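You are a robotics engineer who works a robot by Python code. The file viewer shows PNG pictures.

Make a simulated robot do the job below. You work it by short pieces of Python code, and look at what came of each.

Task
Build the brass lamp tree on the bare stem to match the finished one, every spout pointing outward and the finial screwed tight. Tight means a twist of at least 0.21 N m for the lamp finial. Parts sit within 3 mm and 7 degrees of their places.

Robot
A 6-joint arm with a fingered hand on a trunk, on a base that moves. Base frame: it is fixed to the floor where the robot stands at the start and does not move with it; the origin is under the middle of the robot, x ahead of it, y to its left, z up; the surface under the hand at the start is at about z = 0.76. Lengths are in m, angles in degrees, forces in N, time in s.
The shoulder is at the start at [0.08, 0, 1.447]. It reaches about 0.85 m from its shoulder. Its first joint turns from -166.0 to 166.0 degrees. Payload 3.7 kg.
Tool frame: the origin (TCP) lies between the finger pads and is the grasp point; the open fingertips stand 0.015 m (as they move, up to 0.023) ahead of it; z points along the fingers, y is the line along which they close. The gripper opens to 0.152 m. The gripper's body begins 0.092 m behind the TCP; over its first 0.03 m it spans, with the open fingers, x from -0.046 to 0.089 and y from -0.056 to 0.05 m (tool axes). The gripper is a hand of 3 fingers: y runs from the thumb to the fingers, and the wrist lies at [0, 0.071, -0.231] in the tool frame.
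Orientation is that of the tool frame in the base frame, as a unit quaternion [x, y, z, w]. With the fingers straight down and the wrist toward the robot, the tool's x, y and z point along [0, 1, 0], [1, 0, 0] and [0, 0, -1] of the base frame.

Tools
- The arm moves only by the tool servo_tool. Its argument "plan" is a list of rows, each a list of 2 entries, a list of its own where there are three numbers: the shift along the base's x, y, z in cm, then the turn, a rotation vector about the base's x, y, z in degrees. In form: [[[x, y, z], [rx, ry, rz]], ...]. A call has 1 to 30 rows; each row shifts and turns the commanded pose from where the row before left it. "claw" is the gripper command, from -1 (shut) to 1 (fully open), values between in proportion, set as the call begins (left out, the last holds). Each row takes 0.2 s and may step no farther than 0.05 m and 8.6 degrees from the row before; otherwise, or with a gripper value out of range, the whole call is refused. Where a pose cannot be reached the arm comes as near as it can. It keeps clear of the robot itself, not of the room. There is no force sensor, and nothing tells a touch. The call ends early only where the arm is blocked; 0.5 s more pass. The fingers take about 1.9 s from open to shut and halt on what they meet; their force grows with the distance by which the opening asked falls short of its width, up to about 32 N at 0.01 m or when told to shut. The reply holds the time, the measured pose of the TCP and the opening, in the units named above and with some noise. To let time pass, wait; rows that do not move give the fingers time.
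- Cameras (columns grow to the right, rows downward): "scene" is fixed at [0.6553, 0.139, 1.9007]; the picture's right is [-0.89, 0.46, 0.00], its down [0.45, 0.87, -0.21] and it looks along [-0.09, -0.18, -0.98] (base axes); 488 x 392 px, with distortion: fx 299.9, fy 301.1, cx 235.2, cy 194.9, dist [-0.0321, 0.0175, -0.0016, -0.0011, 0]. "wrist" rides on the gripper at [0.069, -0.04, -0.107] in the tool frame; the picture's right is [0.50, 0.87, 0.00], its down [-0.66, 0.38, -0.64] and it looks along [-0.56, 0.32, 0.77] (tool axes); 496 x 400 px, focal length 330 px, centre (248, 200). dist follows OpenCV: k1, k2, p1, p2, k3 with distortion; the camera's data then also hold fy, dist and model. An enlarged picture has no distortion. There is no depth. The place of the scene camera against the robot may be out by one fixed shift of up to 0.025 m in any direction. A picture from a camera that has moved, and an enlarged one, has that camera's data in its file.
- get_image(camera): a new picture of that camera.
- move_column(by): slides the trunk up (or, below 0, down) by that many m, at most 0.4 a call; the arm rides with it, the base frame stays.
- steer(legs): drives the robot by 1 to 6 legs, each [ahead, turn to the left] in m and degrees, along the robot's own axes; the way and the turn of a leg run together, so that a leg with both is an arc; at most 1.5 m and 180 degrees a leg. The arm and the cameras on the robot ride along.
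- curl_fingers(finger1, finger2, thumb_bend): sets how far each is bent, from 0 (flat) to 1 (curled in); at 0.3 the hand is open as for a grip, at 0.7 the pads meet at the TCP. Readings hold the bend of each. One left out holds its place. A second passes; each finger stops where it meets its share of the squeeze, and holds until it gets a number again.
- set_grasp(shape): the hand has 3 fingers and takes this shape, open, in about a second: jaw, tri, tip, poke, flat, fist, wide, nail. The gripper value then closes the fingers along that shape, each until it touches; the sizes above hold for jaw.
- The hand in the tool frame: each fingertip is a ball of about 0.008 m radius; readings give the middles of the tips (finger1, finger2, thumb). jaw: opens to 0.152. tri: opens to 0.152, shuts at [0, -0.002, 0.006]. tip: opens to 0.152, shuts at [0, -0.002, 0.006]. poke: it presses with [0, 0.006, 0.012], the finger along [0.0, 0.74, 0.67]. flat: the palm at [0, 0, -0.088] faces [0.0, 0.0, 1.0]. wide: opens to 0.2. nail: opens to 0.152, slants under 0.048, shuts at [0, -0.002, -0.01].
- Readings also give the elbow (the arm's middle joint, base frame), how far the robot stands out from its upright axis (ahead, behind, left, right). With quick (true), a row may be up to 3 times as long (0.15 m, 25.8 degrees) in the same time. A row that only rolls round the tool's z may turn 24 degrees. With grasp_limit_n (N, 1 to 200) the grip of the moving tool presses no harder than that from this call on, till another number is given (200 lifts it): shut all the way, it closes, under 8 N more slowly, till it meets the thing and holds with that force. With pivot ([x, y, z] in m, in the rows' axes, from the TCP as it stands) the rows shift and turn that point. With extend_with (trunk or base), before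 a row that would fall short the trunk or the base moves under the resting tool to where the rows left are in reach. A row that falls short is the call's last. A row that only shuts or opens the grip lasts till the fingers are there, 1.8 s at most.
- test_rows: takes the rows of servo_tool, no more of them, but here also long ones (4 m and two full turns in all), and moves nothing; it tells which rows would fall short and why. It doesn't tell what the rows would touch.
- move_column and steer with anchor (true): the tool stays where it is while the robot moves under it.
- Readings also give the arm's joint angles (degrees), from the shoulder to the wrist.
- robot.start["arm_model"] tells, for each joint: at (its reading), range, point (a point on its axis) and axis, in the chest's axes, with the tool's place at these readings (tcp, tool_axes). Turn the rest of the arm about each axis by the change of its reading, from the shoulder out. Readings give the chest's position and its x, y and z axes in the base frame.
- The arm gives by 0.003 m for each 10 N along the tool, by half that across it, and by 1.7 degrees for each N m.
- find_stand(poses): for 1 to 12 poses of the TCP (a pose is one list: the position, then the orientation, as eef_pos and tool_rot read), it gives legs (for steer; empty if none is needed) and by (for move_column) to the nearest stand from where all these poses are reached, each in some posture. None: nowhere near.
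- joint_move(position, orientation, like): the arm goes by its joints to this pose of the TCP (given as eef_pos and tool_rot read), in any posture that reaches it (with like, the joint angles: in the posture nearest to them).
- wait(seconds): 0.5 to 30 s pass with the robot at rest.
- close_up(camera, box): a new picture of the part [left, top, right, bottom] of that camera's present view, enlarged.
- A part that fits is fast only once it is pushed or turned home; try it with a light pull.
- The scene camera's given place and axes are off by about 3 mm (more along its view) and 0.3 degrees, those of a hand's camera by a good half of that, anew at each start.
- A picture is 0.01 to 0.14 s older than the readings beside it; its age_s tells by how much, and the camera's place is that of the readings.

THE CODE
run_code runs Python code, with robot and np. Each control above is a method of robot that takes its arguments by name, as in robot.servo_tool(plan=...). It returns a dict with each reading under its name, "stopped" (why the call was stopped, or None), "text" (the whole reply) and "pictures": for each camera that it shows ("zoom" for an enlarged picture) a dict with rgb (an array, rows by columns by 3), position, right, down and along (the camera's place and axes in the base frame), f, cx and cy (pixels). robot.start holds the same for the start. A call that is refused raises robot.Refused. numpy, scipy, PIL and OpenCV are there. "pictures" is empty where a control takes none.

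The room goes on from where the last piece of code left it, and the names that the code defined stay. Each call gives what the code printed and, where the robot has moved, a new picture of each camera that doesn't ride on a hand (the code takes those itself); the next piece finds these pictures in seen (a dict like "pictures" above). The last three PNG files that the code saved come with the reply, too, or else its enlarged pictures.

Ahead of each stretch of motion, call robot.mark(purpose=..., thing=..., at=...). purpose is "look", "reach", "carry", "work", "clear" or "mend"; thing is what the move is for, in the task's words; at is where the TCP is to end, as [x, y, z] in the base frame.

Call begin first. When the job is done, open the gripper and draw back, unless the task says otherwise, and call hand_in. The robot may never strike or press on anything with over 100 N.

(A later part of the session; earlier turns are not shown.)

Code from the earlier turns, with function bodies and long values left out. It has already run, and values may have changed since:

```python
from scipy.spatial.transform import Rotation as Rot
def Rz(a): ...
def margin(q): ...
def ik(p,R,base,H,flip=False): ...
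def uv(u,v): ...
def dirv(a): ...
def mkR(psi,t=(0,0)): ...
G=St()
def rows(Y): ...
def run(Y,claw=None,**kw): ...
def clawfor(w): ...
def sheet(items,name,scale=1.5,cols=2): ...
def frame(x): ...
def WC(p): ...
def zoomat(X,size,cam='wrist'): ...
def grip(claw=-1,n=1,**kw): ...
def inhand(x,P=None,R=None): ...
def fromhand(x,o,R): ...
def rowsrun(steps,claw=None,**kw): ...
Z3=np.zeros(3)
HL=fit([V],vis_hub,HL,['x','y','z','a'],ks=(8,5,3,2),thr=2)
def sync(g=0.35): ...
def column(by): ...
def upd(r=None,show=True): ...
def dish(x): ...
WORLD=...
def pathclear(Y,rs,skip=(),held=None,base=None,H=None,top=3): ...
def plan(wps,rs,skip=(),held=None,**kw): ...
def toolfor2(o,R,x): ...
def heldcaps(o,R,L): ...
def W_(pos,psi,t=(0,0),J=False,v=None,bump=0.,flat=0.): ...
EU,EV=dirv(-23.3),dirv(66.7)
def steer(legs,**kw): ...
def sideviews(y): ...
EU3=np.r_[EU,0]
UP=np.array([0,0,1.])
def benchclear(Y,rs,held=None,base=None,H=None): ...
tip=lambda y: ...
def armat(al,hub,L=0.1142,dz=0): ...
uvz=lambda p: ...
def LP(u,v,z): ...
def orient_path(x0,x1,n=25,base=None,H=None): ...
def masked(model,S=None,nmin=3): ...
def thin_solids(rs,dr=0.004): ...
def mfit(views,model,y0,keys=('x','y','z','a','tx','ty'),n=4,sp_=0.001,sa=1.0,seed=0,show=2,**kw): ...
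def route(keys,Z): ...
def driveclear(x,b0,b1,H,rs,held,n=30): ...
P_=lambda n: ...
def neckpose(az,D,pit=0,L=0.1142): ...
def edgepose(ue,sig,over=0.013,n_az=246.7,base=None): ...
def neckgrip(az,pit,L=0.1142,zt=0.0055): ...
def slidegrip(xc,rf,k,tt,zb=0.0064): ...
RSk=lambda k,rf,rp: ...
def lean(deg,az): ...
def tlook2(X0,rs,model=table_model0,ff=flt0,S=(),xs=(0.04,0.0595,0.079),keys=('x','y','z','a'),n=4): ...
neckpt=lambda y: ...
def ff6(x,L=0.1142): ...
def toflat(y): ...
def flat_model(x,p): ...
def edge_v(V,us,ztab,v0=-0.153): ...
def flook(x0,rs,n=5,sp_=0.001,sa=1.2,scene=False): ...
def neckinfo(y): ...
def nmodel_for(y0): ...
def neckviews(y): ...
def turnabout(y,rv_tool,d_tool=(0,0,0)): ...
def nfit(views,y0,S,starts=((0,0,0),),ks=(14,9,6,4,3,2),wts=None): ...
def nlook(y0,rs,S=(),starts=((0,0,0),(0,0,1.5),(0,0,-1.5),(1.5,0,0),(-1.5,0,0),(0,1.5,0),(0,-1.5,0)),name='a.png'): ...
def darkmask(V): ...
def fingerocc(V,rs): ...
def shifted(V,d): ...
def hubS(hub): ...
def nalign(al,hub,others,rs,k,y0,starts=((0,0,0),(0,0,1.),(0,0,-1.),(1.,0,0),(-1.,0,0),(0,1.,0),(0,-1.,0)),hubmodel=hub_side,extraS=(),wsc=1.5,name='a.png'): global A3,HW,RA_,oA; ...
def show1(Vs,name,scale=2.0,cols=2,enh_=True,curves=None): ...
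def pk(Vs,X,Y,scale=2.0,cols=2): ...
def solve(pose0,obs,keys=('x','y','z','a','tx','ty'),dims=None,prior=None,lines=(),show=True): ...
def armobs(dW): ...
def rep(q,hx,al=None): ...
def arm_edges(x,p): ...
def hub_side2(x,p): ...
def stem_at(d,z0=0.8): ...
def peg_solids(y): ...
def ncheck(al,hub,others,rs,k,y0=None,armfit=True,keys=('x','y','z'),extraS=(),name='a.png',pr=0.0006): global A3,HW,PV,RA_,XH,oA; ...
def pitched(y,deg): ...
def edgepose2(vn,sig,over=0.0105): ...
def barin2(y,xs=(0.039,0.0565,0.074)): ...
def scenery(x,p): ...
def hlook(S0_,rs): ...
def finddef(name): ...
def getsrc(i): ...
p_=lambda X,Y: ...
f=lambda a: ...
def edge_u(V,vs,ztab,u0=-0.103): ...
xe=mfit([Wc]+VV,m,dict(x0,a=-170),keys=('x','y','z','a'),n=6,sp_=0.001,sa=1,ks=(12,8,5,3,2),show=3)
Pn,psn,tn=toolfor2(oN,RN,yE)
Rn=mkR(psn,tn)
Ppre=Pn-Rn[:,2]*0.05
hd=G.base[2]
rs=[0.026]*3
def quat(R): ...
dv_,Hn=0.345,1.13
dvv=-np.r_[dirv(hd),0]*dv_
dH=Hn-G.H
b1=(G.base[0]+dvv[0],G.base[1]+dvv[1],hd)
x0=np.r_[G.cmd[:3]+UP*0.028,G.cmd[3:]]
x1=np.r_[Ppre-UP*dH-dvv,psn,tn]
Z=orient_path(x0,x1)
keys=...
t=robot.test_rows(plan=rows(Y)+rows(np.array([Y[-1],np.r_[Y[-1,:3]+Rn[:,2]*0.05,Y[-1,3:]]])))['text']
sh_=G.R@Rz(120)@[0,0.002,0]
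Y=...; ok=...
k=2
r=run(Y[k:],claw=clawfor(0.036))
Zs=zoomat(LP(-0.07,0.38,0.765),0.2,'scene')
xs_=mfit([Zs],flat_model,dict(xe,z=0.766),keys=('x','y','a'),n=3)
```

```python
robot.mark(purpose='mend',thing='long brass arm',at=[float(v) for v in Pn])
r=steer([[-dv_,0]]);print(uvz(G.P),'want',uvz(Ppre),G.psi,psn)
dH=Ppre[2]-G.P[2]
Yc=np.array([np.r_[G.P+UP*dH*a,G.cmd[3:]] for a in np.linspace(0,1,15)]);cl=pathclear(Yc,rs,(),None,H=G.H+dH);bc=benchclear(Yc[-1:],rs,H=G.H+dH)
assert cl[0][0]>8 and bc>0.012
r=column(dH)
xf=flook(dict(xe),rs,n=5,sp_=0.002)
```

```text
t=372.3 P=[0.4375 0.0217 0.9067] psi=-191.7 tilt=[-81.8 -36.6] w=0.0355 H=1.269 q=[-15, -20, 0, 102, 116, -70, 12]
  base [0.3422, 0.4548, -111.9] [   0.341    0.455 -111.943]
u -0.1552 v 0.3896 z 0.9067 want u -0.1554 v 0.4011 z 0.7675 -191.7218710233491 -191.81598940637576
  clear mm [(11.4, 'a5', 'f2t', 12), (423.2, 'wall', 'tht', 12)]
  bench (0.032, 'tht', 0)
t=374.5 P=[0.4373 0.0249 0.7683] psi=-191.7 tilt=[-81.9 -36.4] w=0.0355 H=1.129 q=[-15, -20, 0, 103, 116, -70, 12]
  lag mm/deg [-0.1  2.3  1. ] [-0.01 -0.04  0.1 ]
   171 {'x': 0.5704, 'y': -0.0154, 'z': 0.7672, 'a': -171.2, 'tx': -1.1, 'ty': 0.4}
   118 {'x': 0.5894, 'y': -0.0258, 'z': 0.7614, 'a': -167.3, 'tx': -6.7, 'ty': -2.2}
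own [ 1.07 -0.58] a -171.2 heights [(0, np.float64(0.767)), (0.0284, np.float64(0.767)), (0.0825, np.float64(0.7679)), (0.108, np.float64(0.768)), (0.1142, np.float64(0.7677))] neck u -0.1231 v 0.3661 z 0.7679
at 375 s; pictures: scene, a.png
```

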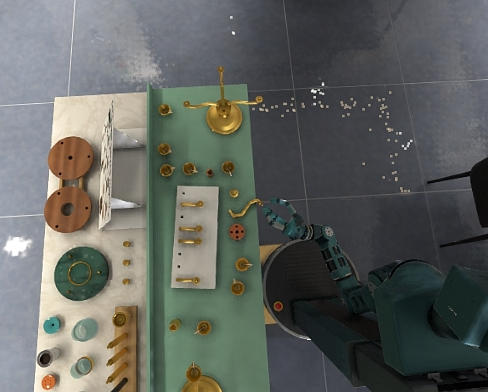

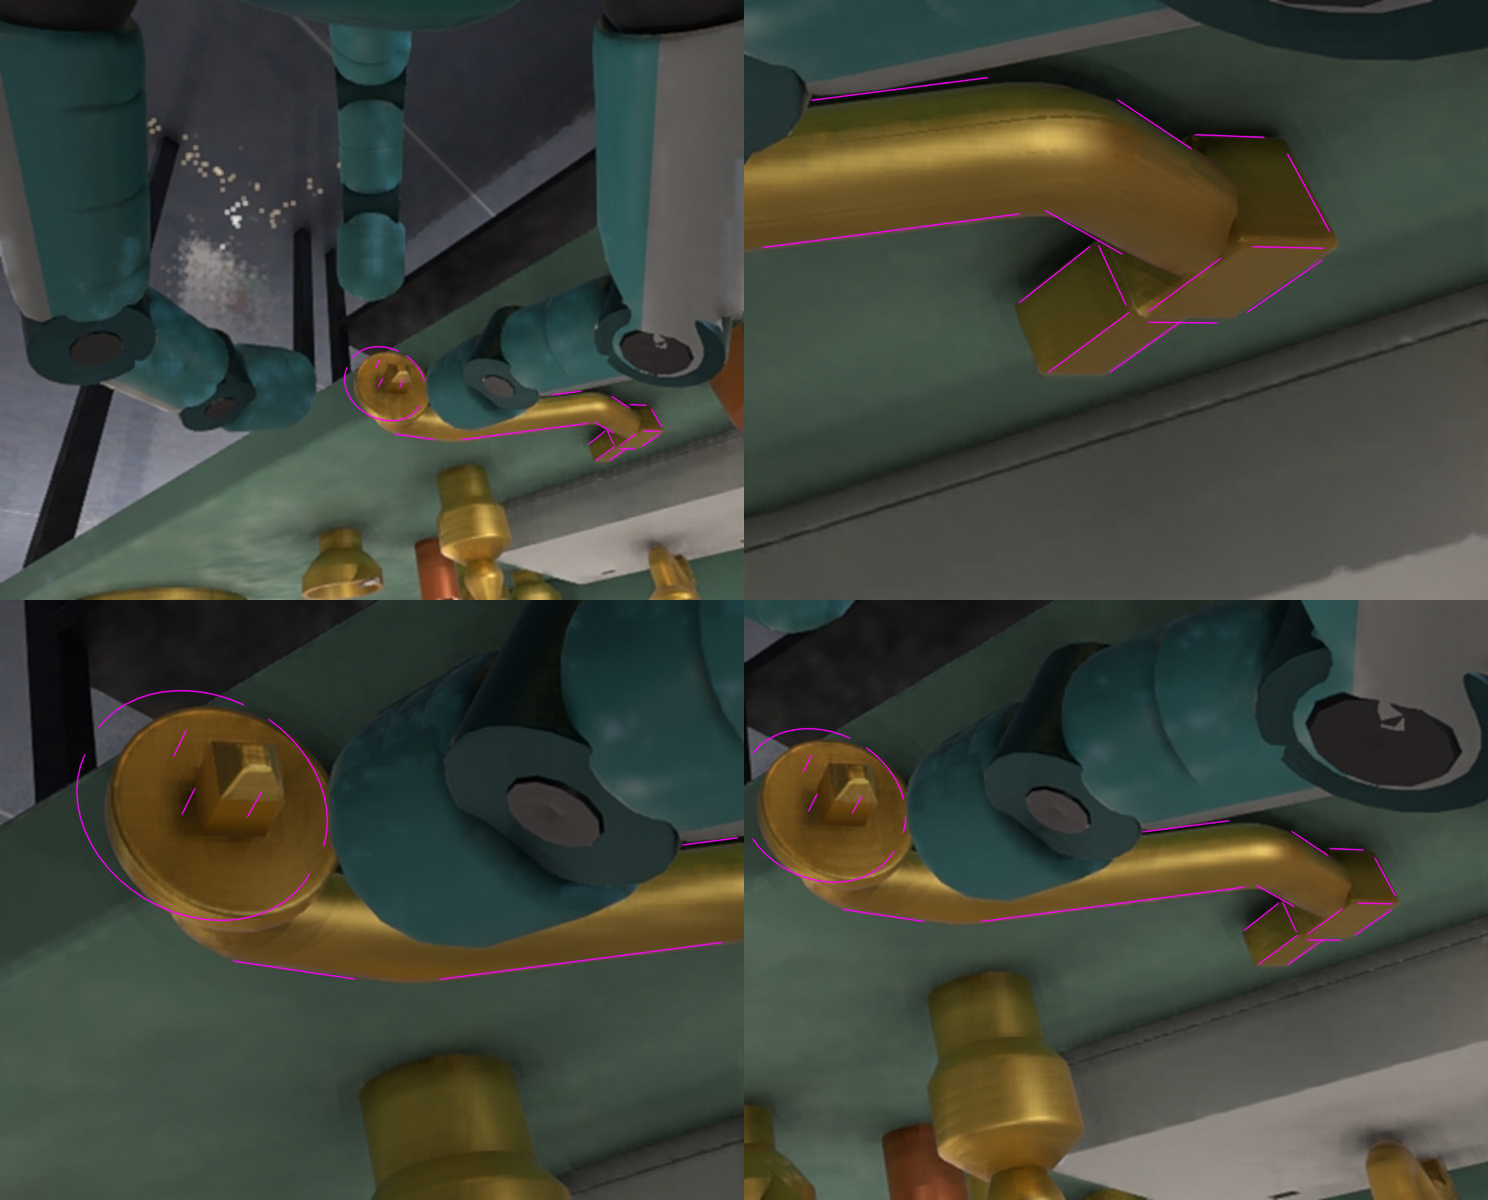

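```python
Wc=WC(G.W);VV=sideviews(ff6(xf));m=masked(flat_model,thin_solids(rs))
best=None
for du in (0,-0.003,-0.006):
    x0_=dict(xe,x=xe['x']+du*EU[0],y=xe['y']+du*EU[1],z=0.7665)
    x=mfit([Wc]+VV,m,x0_,keys=('x','y','z'),n=5,sp_=0.002,ks=(20,12,8,5,3,2),show=1)
    if best is None or x['sc']>best['sc']: best=x
xf=mfit([Wc]+VV,m,best,keys=('x','y','z','a'),n=3,sp_=0.0005,sa=0.3,ks=(5,3,2),show=1)
y=ff6(xf);print('neck',uvz(neckpt(y)),'in tool',G.R.T@(neckpt(y)-G.P),'dish',G.R.T@(dish(y)-G.P))
sheet([(Wc,m(xf,Wc))]+[(V,m(xf,V)) for V in VV],'a.png',scale=1.5)
```

```text
264 {'x': 0.5768, 'y': -0.0188, 'z': 0.7647}
   269 {'x': 0.5767, 'y': -0.0188, 'z': 0.7647}
   266 {'x': 0.5768, 'y': -0.0189, 'z': 0.7647}
   312 {'x': 0.5771, 'y': -0.019, 'z': 0.7645, 'a': -169.5}
neck u -0.1142 v 0.3622 z 0.7645 in tool [-0.0067 -0.0033  0.0517] dish [-0.0068 -0.0033  0.0374]
at 375 s; pictures: a.png
```

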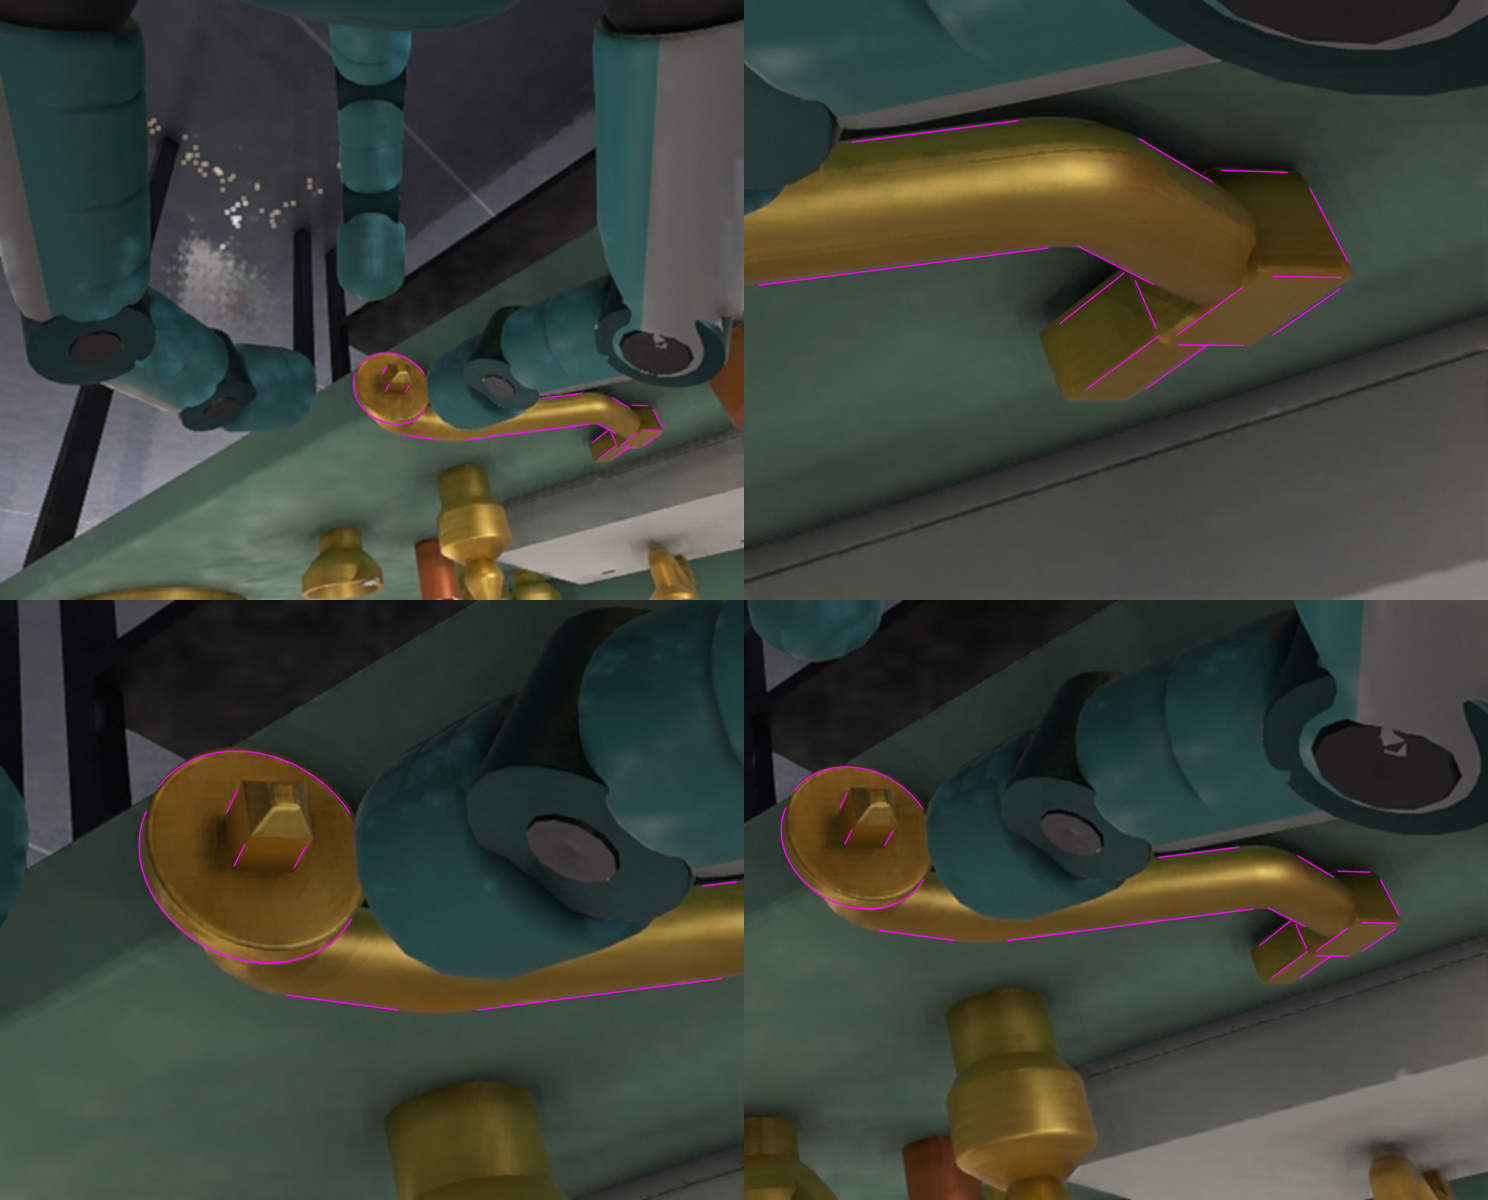

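```python
yE=ff6(xf);oN,RN=neckgrip(234,14,zt=0.0075);Pn,psn,tn=toolfor2(oN,RN,yE);Rn=mkR(psn,tn);Pn=Pn-EU3*0.0008
d=Pn-G.P;da=G.R[:,2]*(d@G.R[:,2]);dl=d-da;rv=Rot.from_matrix(Rn@G.R.T).as_rotvec(degrees=True);print(d,dl,rv)
r=rowsrun([(dl*0.6+da*0.2,rv*0.6),(dl*0.4+da*0.3,rv*0.4),(da*0.27,Z3),(da*0.16,Z3),(da*0.07,Z3)])
Wc=WC(G.W);VV=sideviews(ff6(xf))
m=masked(flat_model,thin_solids(rs))
xf=mfit([Wc]+VV,m,xf,keys=('x','y','z','a'),n=4,sp_=0.001,sa=0.5,ks=(12,8,5,3,2),show=2)
y=ff6(xf);print('neck in tool',G.R.T@(neckpt(y)-G.P),'dish',G.R.T@(dish(y)-G.P),r['fingertips'])
sheet([(Wc,m(xf,Wc))]+[(V,m(xf,V)) for V in VV],'a.png',scale=1.5)
```

```text
[ 0.0232 -0.0374 -0.0038] [ 0.0054  0.0024 -0.0036] [-0.2101 -0.404   0.5507]
t=376.0 P=[ 0.4599 -0.0124  0.7634] psi=-191.6 tilt=[-81.8 -37.1] w=0.036 H=1.129 q=[-22, -14, 0, 97, 119, -64, 9]
  cmd [   0.4603   -0.0143    0.7643 -191.4289  -81.8144  -37.5268] lag mm [-0.3  2.1 -0.9]
   210 {'x': 0.5777, 'y': -0.0209, 'z': 0.7648, 'a': -169.6}
   204 {'x': 0.5777, 'y': -0.0209, 'z': 0.7647, 'a': -169.6}
neck in tool [ 0.0006 -0.0015  0.0102] dish [ 0.0004 -0.0017 -0.0042] [[0.022, 0.0128, 0.0055], [-0.0206, 0.0122, 0.0045], [-0.0006, -0.0262, 0.0058]]
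at 376 s; pictures: scene, a.png
```

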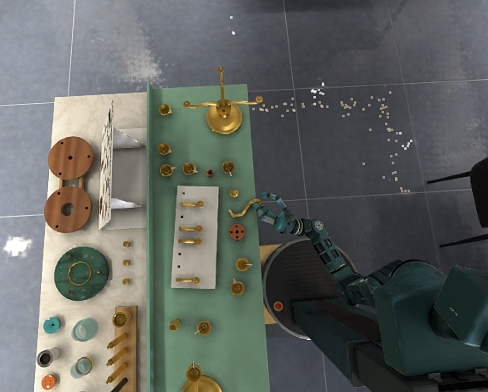

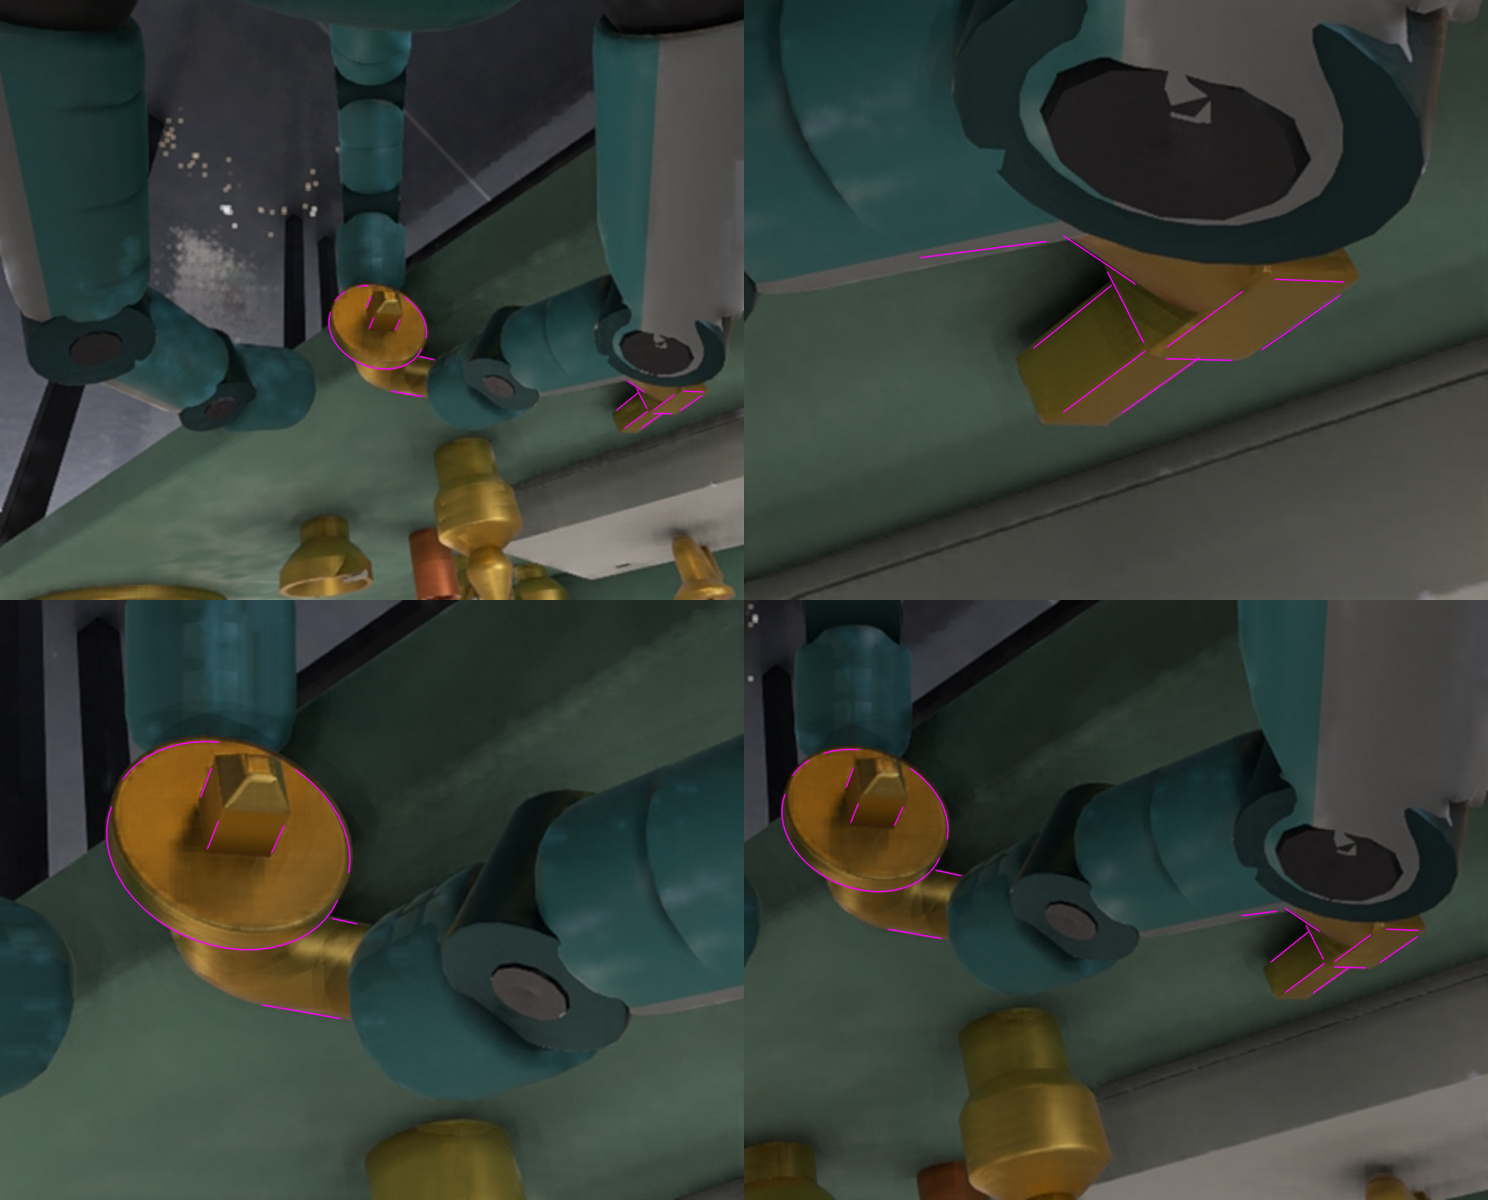

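```python
yE=ff6(xf);oN,RN=neckgrip(241,15,zt=0.0085);Pn,psn,tn=toolfor2(oN,RN,yE);Rn=mkR(psn,tn);Pn=Pn-EU3*0.0012+UP*0.0008
d=Pn-G.P;rv=Rot.from_matrix(Rn@G.R.T).as_rotvec(degrees=True);print(d,rv,G.cmd[:3]-G.P)
d=d-(G.cmd[:3]-G.P)*0.5
r=rowsrun([(d*0.5,rv*0.7),(d*0.5,rv*0.3)]);print(r['fingertips'])
Wc=WC(G.W);VV=sideviews(ff6(xf))
xf=mfit([Wc]+VV,m,xf,keys=('x','y','z','a'),n=4,sp_=0.001,sa=0.5,ks=(12,8,5,3,2),show=2)
y=ff6(xf);nt=G.R.T@(neckpt(y)-G.P);print('neck in tool',nt,'dish',G.R.T@(dish(y)-G.P),r['fingertips'])
assert nt[2]<0.0108 and np.linalg.norm(nt[:2])<0.005
r=grip(-1);rs=[0.013]*3
Wc=WC(G.W);VV=sideviews(ff6(xf))
sheet([(Wc,m(xf,Wc))]+[(V,m(xf,V)) for V in VV],'a.png',scale=1.5)
```

```text
[ 0.0003 -0.0007  0.0021] [-3.1307  6.3376  0.9934] [ 0.0004 -0.0019  0.0009]
t=376.8 P=[ 0.4591 -0.0133  0.7656] psi=-183.8 tilt=[-81.7 -38.7] w=0.0356 H=1.129 q=[-20, -13, 0, 98, 113, -67, 8]
  cmd [   0.4603   -0.0141    0.766  -183.357   -81.2715  -39.0169] lag mm [-1.2  0.4 -0. ]
[[0.022, 0.0128, 0.0055], [-0.0231, 0.0133, 0.006], [-0.0006, -0.0262, 0.0058]]
   234 {'x': 0.5764, 'y': -0.0206, 'z': 0.7657, 'a': -169.6}
   230 {'x': 0.5763, 'y': -0.0206, 'z': 0.7657, 'a': -169.6}
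neck in tool [-0.0004 -0.0006  0.0088] dish [-0.0006 -0.0012 -0.0055] [[0.022, 0.0128, 0.0055], [-0.0231, 0.0133, 0.006], [-0.0006, -0.0262, 0.0058]]
t=378.9 P=[ 0.4604 -0.0153  0.7651] psi=-183.6 tilt=[-81.5 -39. ] w=0.0145 H=1.129 q=[-20, -13, 0, 98, 113, -67, 8]
tips [[0.0065, 0.0034, 0.0034], [-0.0081, 0.0048, 0.0052], [-0.0007, -0.017, 0.0047]] bend [0.71, 0.7, 0.64]
at 379 s; pictures: scene, a.png
```

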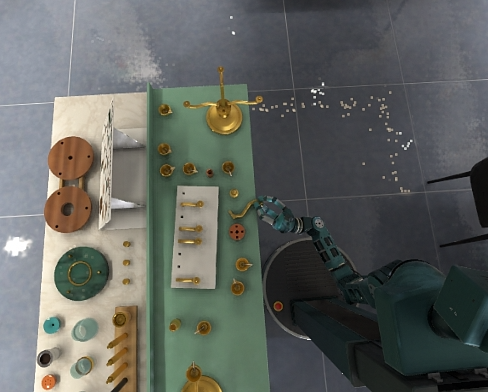

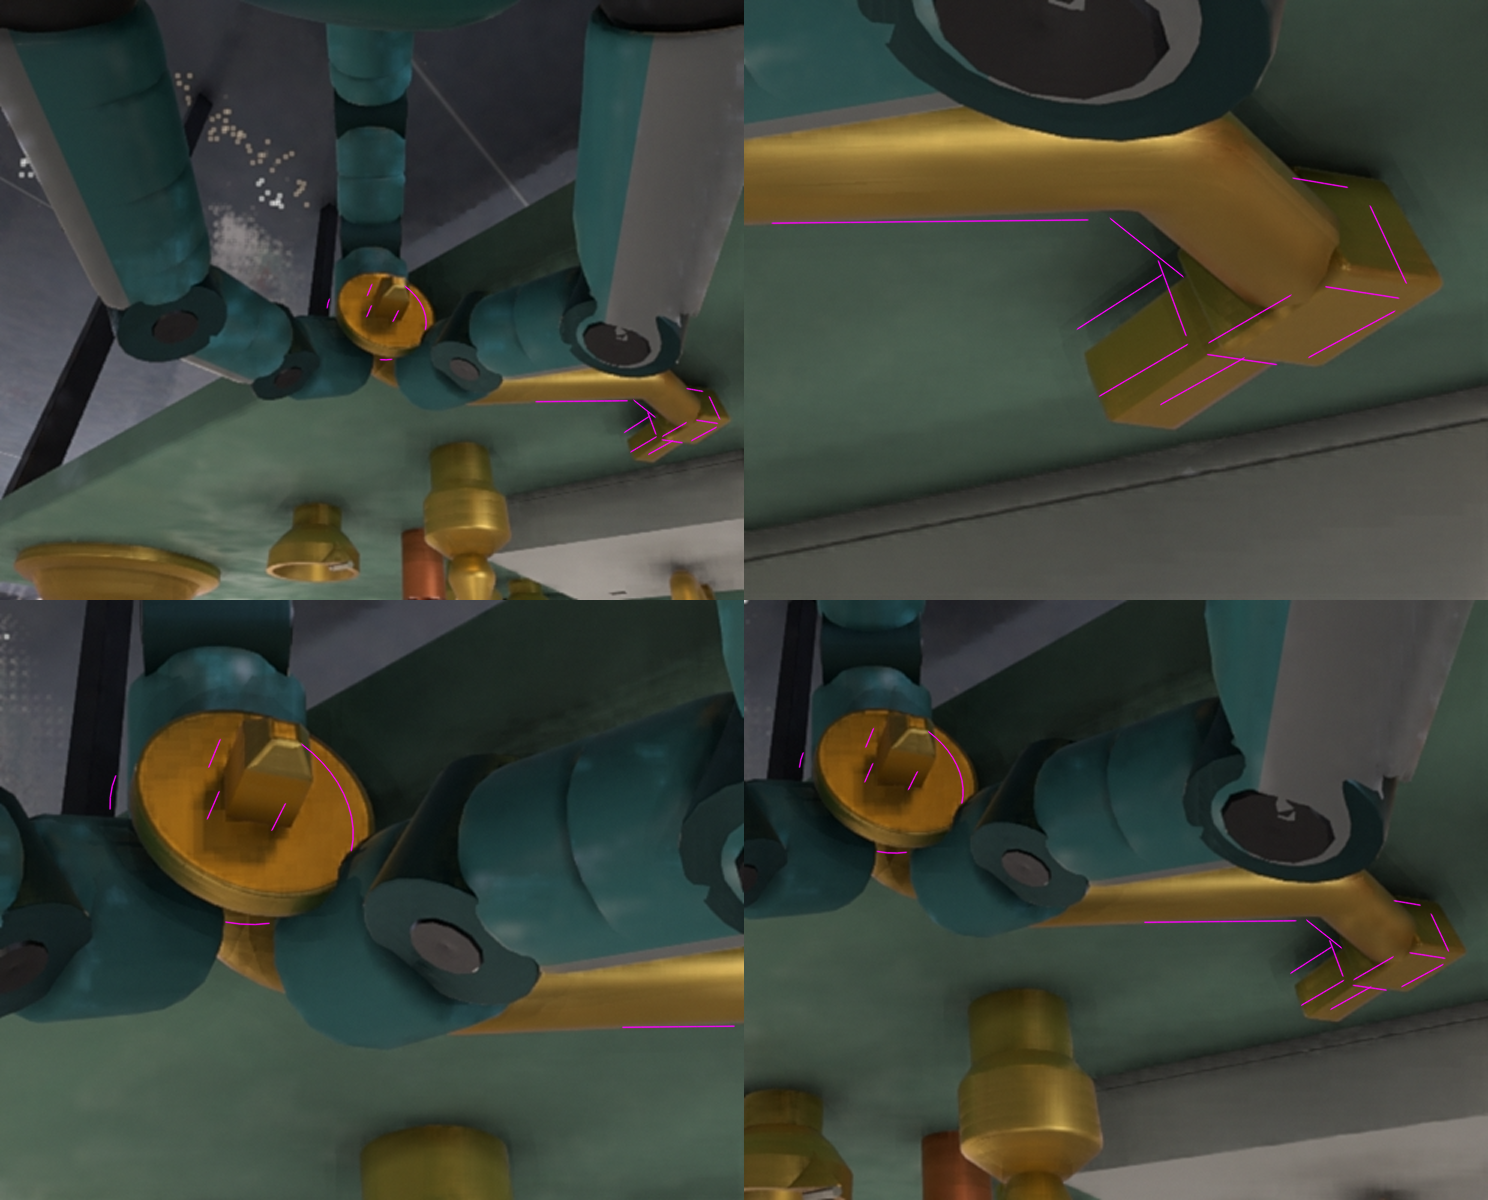

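```python
xf=flook(xf,rs,n=6,sp_=0.0015,sa=2);y=ff6(xf);neckinfo(y)
A3=dict(y);oA,RA_=inhand(y);WORLD.pop('a5',None);rs=[0.012,0.014,0.018];AL=67.2
robot.mark(purpose='carry',thing='long brass arm',at=[float(v) for v in toolfor2(oA,RA_,armat(AL,HL))[0]])
r=rowsrun([(UP*0.003,Z3),(UP*0.006,Z3),(UP*0.008,Z3),(UP*0.004,Z3)])
xf=flook(toflat(fromhand(A3,oA,RA_)),rs,n=6,sp_=0.0015,sa=2);y=ff6(xf);neckinfo(y)
for i in range(312,319):
    print('#----',i);print(getsrc(i)[:1800])
```

```text
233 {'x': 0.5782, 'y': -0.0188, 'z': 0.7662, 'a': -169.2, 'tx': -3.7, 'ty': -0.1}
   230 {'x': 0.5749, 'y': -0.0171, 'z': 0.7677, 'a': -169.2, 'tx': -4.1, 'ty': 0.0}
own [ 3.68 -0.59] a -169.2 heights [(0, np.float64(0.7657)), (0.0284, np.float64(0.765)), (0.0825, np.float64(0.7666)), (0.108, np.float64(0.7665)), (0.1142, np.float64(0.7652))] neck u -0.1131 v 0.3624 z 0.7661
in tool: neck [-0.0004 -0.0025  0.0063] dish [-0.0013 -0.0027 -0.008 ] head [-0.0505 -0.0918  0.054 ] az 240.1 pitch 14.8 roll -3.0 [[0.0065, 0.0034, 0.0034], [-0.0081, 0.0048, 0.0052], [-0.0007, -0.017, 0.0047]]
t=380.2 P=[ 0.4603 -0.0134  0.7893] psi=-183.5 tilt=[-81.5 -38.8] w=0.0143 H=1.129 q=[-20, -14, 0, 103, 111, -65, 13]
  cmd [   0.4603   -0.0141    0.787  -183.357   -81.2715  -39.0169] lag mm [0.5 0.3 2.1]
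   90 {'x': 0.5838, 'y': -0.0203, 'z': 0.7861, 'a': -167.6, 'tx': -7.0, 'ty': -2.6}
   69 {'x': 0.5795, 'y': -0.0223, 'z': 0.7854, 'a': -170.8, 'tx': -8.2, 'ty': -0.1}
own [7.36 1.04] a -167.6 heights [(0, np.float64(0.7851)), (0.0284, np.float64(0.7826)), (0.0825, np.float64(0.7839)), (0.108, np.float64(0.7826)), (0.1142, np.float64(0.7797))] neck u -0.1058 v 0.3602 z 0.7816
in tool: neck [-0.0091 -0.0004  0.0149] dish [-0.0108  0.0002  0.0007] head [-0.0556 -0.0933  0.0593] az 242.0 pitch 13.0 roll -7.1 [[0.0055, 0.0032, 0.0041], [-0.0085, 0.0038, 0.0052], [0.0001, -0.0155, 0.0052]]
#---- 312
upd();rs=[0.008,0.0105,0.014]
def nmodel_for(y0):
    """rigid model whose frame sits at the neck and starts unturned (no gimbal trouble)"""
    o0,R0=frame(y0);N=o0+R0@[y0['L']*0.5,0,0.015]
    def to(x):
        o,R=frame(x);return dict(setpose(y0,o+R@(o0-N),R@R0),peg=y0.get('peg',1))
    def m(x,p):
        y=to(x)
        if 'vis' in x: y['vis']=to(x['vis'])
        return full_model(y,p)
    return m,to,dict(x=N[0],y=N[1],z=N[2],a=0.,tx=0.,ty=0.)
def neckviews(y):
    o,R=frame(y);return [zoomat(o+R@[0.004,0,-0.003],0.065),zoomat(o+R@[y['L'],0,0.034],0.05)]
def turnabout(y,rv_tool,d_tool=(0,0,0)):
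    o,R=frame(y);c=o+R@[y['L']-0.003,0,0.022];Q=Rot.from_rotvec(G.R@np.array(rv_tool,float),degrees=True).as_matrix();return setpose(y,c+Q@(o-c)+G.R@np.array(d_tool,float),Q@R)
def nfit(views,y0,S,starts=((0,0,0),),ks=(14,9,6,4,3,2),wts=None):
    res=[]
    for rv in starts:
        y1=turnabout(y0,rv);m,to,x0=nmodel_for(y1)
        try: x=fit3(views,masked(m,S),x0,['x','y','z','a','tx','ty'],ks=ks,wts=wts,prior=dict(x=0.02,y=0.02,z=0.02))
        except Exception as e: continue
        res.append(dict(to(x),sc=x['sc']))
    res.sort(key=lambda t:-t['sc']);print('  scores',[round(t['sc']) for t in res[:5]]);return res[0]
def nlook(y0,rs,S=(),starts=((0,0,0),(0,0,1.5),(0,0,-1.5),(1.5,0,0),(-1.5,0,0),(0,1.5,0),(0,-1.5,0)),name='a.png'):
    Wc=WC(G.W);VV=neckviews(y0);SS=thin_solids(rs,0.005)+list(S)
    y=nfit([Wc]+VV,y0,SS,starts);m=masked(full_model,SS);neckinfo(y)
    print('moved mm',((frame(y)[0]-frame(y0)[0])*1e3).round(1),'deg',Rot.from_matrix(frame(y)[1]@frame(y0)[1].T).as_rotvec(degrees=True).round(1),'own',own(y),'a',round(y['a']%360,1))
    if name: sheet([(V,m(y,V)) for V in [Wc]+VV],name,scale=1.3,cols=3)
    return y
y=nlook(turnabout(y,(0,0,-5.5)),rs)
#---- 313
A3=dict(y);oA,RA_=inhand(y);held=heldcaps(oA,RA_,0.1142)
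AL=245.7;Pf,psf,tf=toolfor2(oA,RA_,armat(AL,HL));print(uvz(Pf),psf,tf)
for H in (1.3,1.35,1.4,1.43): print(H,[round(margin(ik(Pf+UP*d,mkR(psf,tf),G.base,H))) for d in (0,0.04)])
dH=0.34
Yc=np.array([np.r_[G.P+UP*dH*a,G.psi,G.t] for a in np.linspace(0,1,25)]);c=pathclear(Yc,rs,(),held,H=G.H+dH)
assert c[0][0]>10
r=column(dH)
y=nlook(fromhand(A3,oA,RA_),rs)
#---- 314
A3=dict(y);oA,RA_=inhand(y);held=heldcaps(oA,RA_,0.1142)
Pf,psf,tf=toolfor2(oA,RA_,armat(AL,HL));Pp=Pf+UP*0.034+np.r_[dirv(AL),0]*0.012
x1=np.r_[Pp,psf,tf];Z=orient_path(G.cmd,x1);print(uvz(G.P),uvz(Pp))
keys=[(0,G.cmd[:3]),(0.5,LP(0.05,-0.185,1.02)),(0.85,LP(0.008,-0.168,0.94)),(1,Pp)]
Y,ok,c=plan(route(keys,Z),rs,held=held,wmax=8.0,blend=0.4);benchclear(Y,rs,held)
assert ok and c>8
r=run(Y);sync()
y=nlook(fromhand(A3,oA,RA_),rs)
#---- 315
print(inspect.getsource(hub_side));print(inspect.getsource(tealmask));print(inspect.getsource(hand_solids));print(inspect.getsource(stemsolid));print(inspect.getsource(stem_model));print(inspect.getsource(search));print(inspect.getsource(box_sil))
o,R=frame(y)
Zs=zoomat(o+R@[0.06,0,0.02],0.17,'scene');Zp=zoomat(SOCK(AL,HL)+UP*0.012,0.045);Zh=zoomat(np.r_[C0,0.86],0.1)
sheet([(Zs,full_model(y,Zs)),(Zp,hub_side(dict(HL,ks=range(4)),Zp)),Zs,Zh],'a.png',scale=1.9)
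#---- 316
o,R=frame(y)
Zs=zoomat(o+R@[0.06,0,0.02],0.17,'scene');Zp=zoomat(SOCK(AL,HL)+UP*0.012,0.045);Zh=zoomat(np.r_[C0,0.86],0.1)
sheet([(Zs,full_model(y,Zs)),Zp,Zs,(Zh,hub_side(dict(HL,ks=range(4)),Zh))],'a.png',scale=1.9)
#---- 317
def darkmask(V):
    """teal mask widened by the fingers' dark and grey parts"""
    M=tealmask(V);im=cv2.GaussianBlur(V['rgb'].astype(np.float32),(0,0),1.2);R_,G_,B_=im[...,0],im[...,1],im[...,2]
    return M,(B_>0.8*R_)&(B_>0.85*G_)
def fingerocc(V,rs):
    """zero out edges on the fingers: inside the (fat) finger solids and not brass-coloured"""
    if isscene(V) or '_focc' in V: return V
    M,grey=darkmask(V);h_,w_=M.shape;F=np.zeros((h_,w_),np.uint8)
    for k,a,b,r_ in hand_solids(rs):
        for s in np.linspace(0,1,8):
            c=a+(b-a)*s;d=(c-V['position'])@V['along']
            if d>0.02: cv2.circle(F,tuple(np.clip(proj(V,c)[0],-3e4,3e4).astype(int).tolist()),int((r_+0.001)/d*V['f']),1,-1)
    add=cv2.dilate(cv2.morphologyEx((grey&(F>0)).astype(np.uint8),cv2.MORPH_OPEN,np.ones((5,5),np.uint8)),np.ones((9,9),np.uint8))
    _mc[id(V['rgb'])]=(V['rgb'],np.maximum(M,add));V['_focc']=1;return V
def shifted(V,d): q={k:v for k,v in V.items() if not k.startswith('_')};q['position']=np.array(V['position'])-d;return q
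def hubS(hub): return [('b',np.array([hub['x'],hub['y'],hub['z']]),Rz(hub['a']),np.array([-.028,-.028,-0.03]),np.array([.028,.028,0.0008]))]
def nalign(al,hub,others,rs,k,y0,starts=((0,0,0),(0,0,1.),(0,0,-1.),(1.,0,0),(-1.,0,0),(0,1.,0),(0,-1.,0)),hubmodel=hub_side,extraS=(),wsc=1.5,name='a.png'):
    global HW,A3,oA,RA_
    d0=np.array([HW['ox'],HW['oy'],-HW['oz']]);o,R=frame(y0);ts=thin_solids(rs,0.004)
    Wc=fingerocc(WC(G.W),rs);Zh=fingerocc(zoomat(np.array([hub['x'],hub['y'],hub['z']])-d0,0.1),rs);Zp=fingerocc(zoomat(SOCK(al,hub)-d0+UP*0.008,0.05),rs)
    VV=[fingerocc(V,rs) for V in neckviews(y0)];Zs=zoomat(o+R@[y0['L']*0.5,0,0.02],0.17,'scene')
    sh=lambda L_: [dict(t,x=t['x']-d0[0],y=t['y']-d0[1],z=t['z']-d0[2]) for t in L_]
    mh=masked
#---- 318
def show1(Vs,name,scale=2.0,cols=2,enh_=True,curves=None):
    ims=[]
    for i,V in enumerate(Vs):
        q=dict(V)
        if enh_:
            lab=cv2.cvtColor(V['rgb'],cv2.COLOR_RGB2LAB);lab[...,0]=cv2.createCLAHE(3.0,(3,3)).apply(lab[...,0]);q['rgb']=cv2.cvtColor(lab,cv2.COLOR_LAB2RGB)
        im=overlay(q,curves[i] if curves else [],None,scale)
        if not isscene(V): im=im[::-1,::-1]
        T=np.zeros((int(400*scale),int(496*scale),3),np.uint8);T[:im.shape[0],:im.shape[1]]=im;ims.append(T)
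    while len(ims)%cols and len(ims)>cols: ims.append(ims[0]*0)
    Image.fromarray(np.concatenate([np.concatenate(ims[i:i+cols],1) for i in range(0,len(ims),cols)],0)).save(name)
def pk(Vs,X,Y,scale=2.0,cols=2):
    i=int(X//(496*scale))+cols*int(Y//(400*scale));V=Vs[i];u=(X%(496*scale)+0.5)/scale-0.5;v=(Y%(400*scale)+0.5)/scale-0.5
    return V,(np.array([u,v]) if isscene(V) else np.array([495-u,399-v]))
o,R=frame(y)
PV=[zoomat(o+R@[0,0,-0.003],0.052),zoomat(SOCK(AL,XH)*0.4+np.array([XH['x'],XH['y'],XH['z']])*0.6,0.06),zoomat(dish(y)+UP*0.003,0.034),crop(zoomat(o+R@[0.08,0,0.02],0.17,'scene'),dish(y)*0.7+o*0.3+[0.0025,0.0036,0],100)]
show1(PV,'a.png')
at 380 s; pictures: scene, a.png
```

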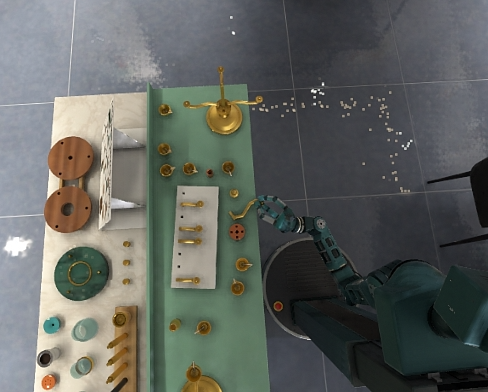

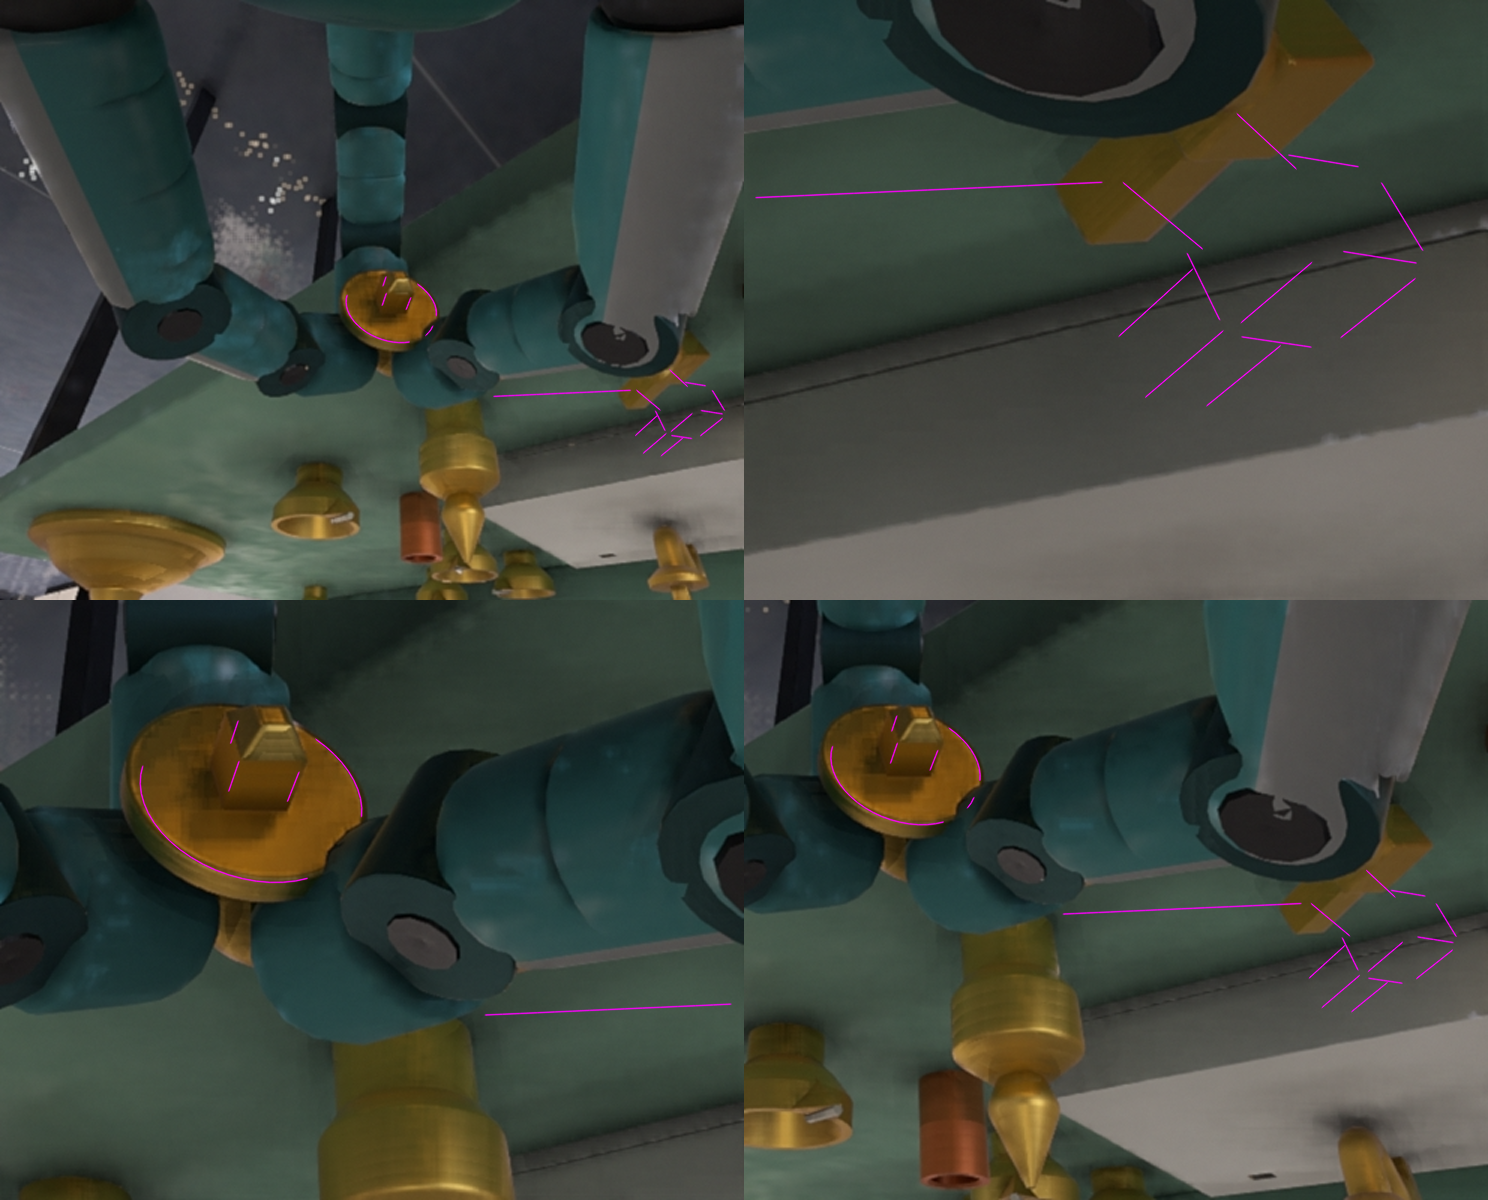

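```python
upd();rs=[0.008,0.0105,0.014]
y=nlook(turnabout(fromhand(A3,oA,RA_),(0,0,-9)),rs)
print(uvz(frame(y)[0]),uvz(tip(y)),uvz(dish(y)))
```

```text
t=380.2 P=[ 0.4603 -0.0134  0.7893] psi=-183.5 tilt=[-81.5 -38.8] w=0.0143 H=1.129 q=[-20, -14, 0, 103, 111, -65, 13]
  scores [56, 48, 46, 39, 39]
in tool: neck [-0.0005 -0.003   0.0036] dish [-0.0009 -0.0036 -0.0107] head [-0.065  -0.0821  0.052 ] az 230.9 pitch 15.1 roll 0.5 [[0.0055, 0.0032, 0.0041], [-0.0085, 0.0038, 0.0052], [0.0001, -0.0155, 0.0052]]
moved mm [-1.   1.8 -1.6] deg [ 3.4  0.8 -1. ] own [ 91.09 -15.54] a 200.1
u -0.0131 v 0.4097 z 0.7724 u -0.0014 v 0.3923 z 0.7733 u -0.1260 v 0.3761 z 0.7902
at 380 s; pictures: a.png
```

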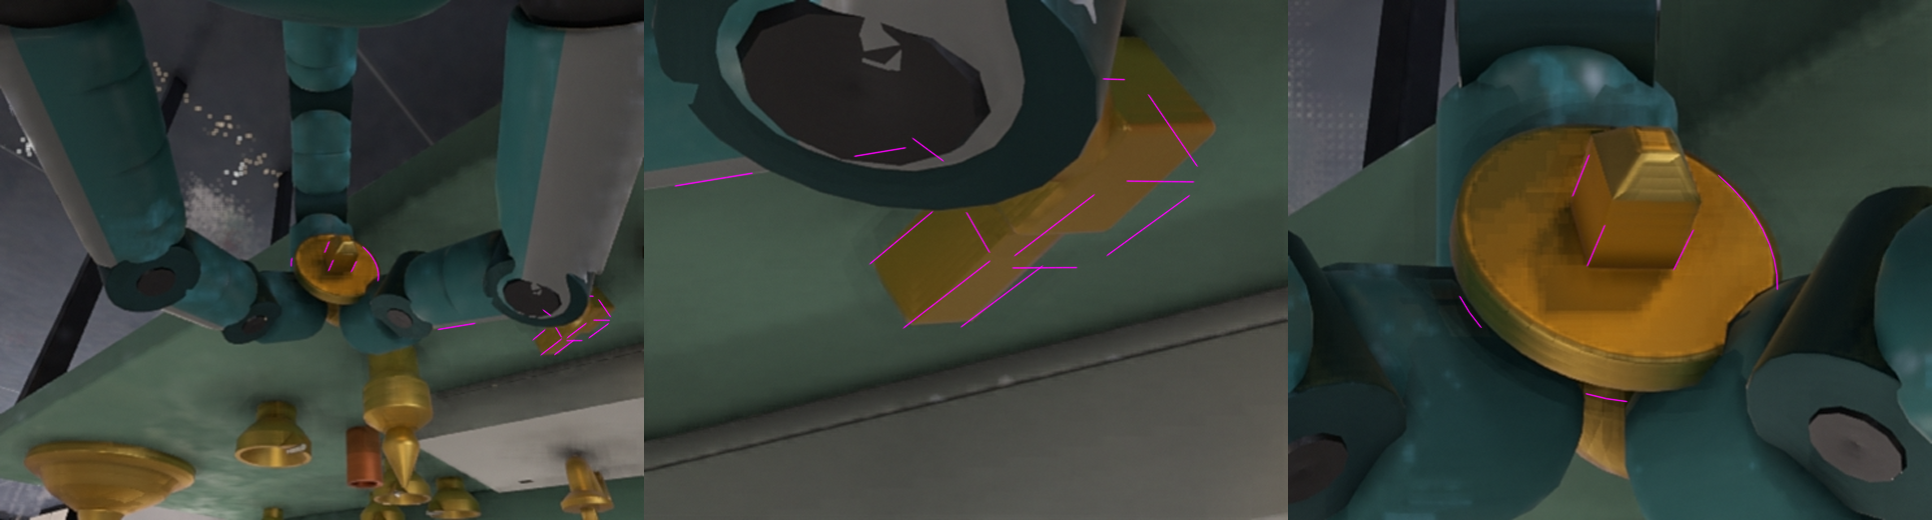

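```python
y=turnabout(y,(0,0,-2.5));A3=dict(y);oA,RA_=inhand(y);held=heldcaps(oA,RA_,0.1142)
Pf,psf,tf=toolfor2(oA,RA_,armat(AL,HL));print(uvz(Pf),psf,tf)
for v_ in (0.36,0.40,0.44,0.48):
    b=(*uv(0.136,v_),G.base[2]);print(v_,[(H,min(round(margin(ik(Pf+UP*d,mkR(psf,tf),b,H))) for d in (0,0.04))) for H in (1.2,1.25,1.3,1.35,1.4)])
dH=0.19
Yc=np.array([np.r_[G.P+UP*dH*a,G.psi,G.t] for a in np.linspace(0,1,25)]);c=pathclear(Yc,rs,(),held,H=G.H+dH)
assert c[0][0]>5
r=column(dH)
y=nlook(fromhand(A3,oA,RA_),rs)
```

```text
u 0.0005 v 0.1347 z 0.8831 -334.32046611545945 [-13.7641   6.3339]
0.36 [(1.2, 0), (1.25, 3), (1.3, 8), (1.35, 14), (1.4, 19)]
0.4 [(1.2, 4), (1.25, 9), (1.3, 13), (1.35, 19), (1.4, -99)]
0.44 [(1.2, 10), (1.25, 14), (1.3, 20), (1.35, -99), (1.4, -99)]
0.48 [(1.2, 17), (1.25, 19), (1.3, -99), (1.35, -99), (1.4, -99)]
  clear mm [(21.2, 'hubC', 'held', 2), (42.4, 'finial', 'held', 1), (289.6, 'wall', 'held', 5)]
t=383.1 P=[ 0.46   -0.015   0.9772] psi=-183.6 tilt=[-81.6 -38.8] w=0.0143 H=1.319 q=[-20, -14, 0, 103, 111, -65, 13]
  lag mm/deg [-0.1 -0.1  0. ] [-0.24 -0.4   0.2 ]
  scores [55, 47, 44, 44, 43]
in tool: neck [ 0.0003 -0.0038  0.0027] dish [-0.0004 -0.0039 -0.0116] head [-0.068  -0.0807  0.0494] az 228.0 pitch 14.2 roll -2.0 [[0.0055, 0.0032, 0.0041], [-0.0071, 0.0041, 0.0042], [-0.0003, -0.0162, 0.0043]]
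moved mm [-0.1  2.8  1.1] deg [-2.5  0.   1.5] own [ 93.27 -20.76] a 204.6
at 383 s; pictures: scene, a.png
```

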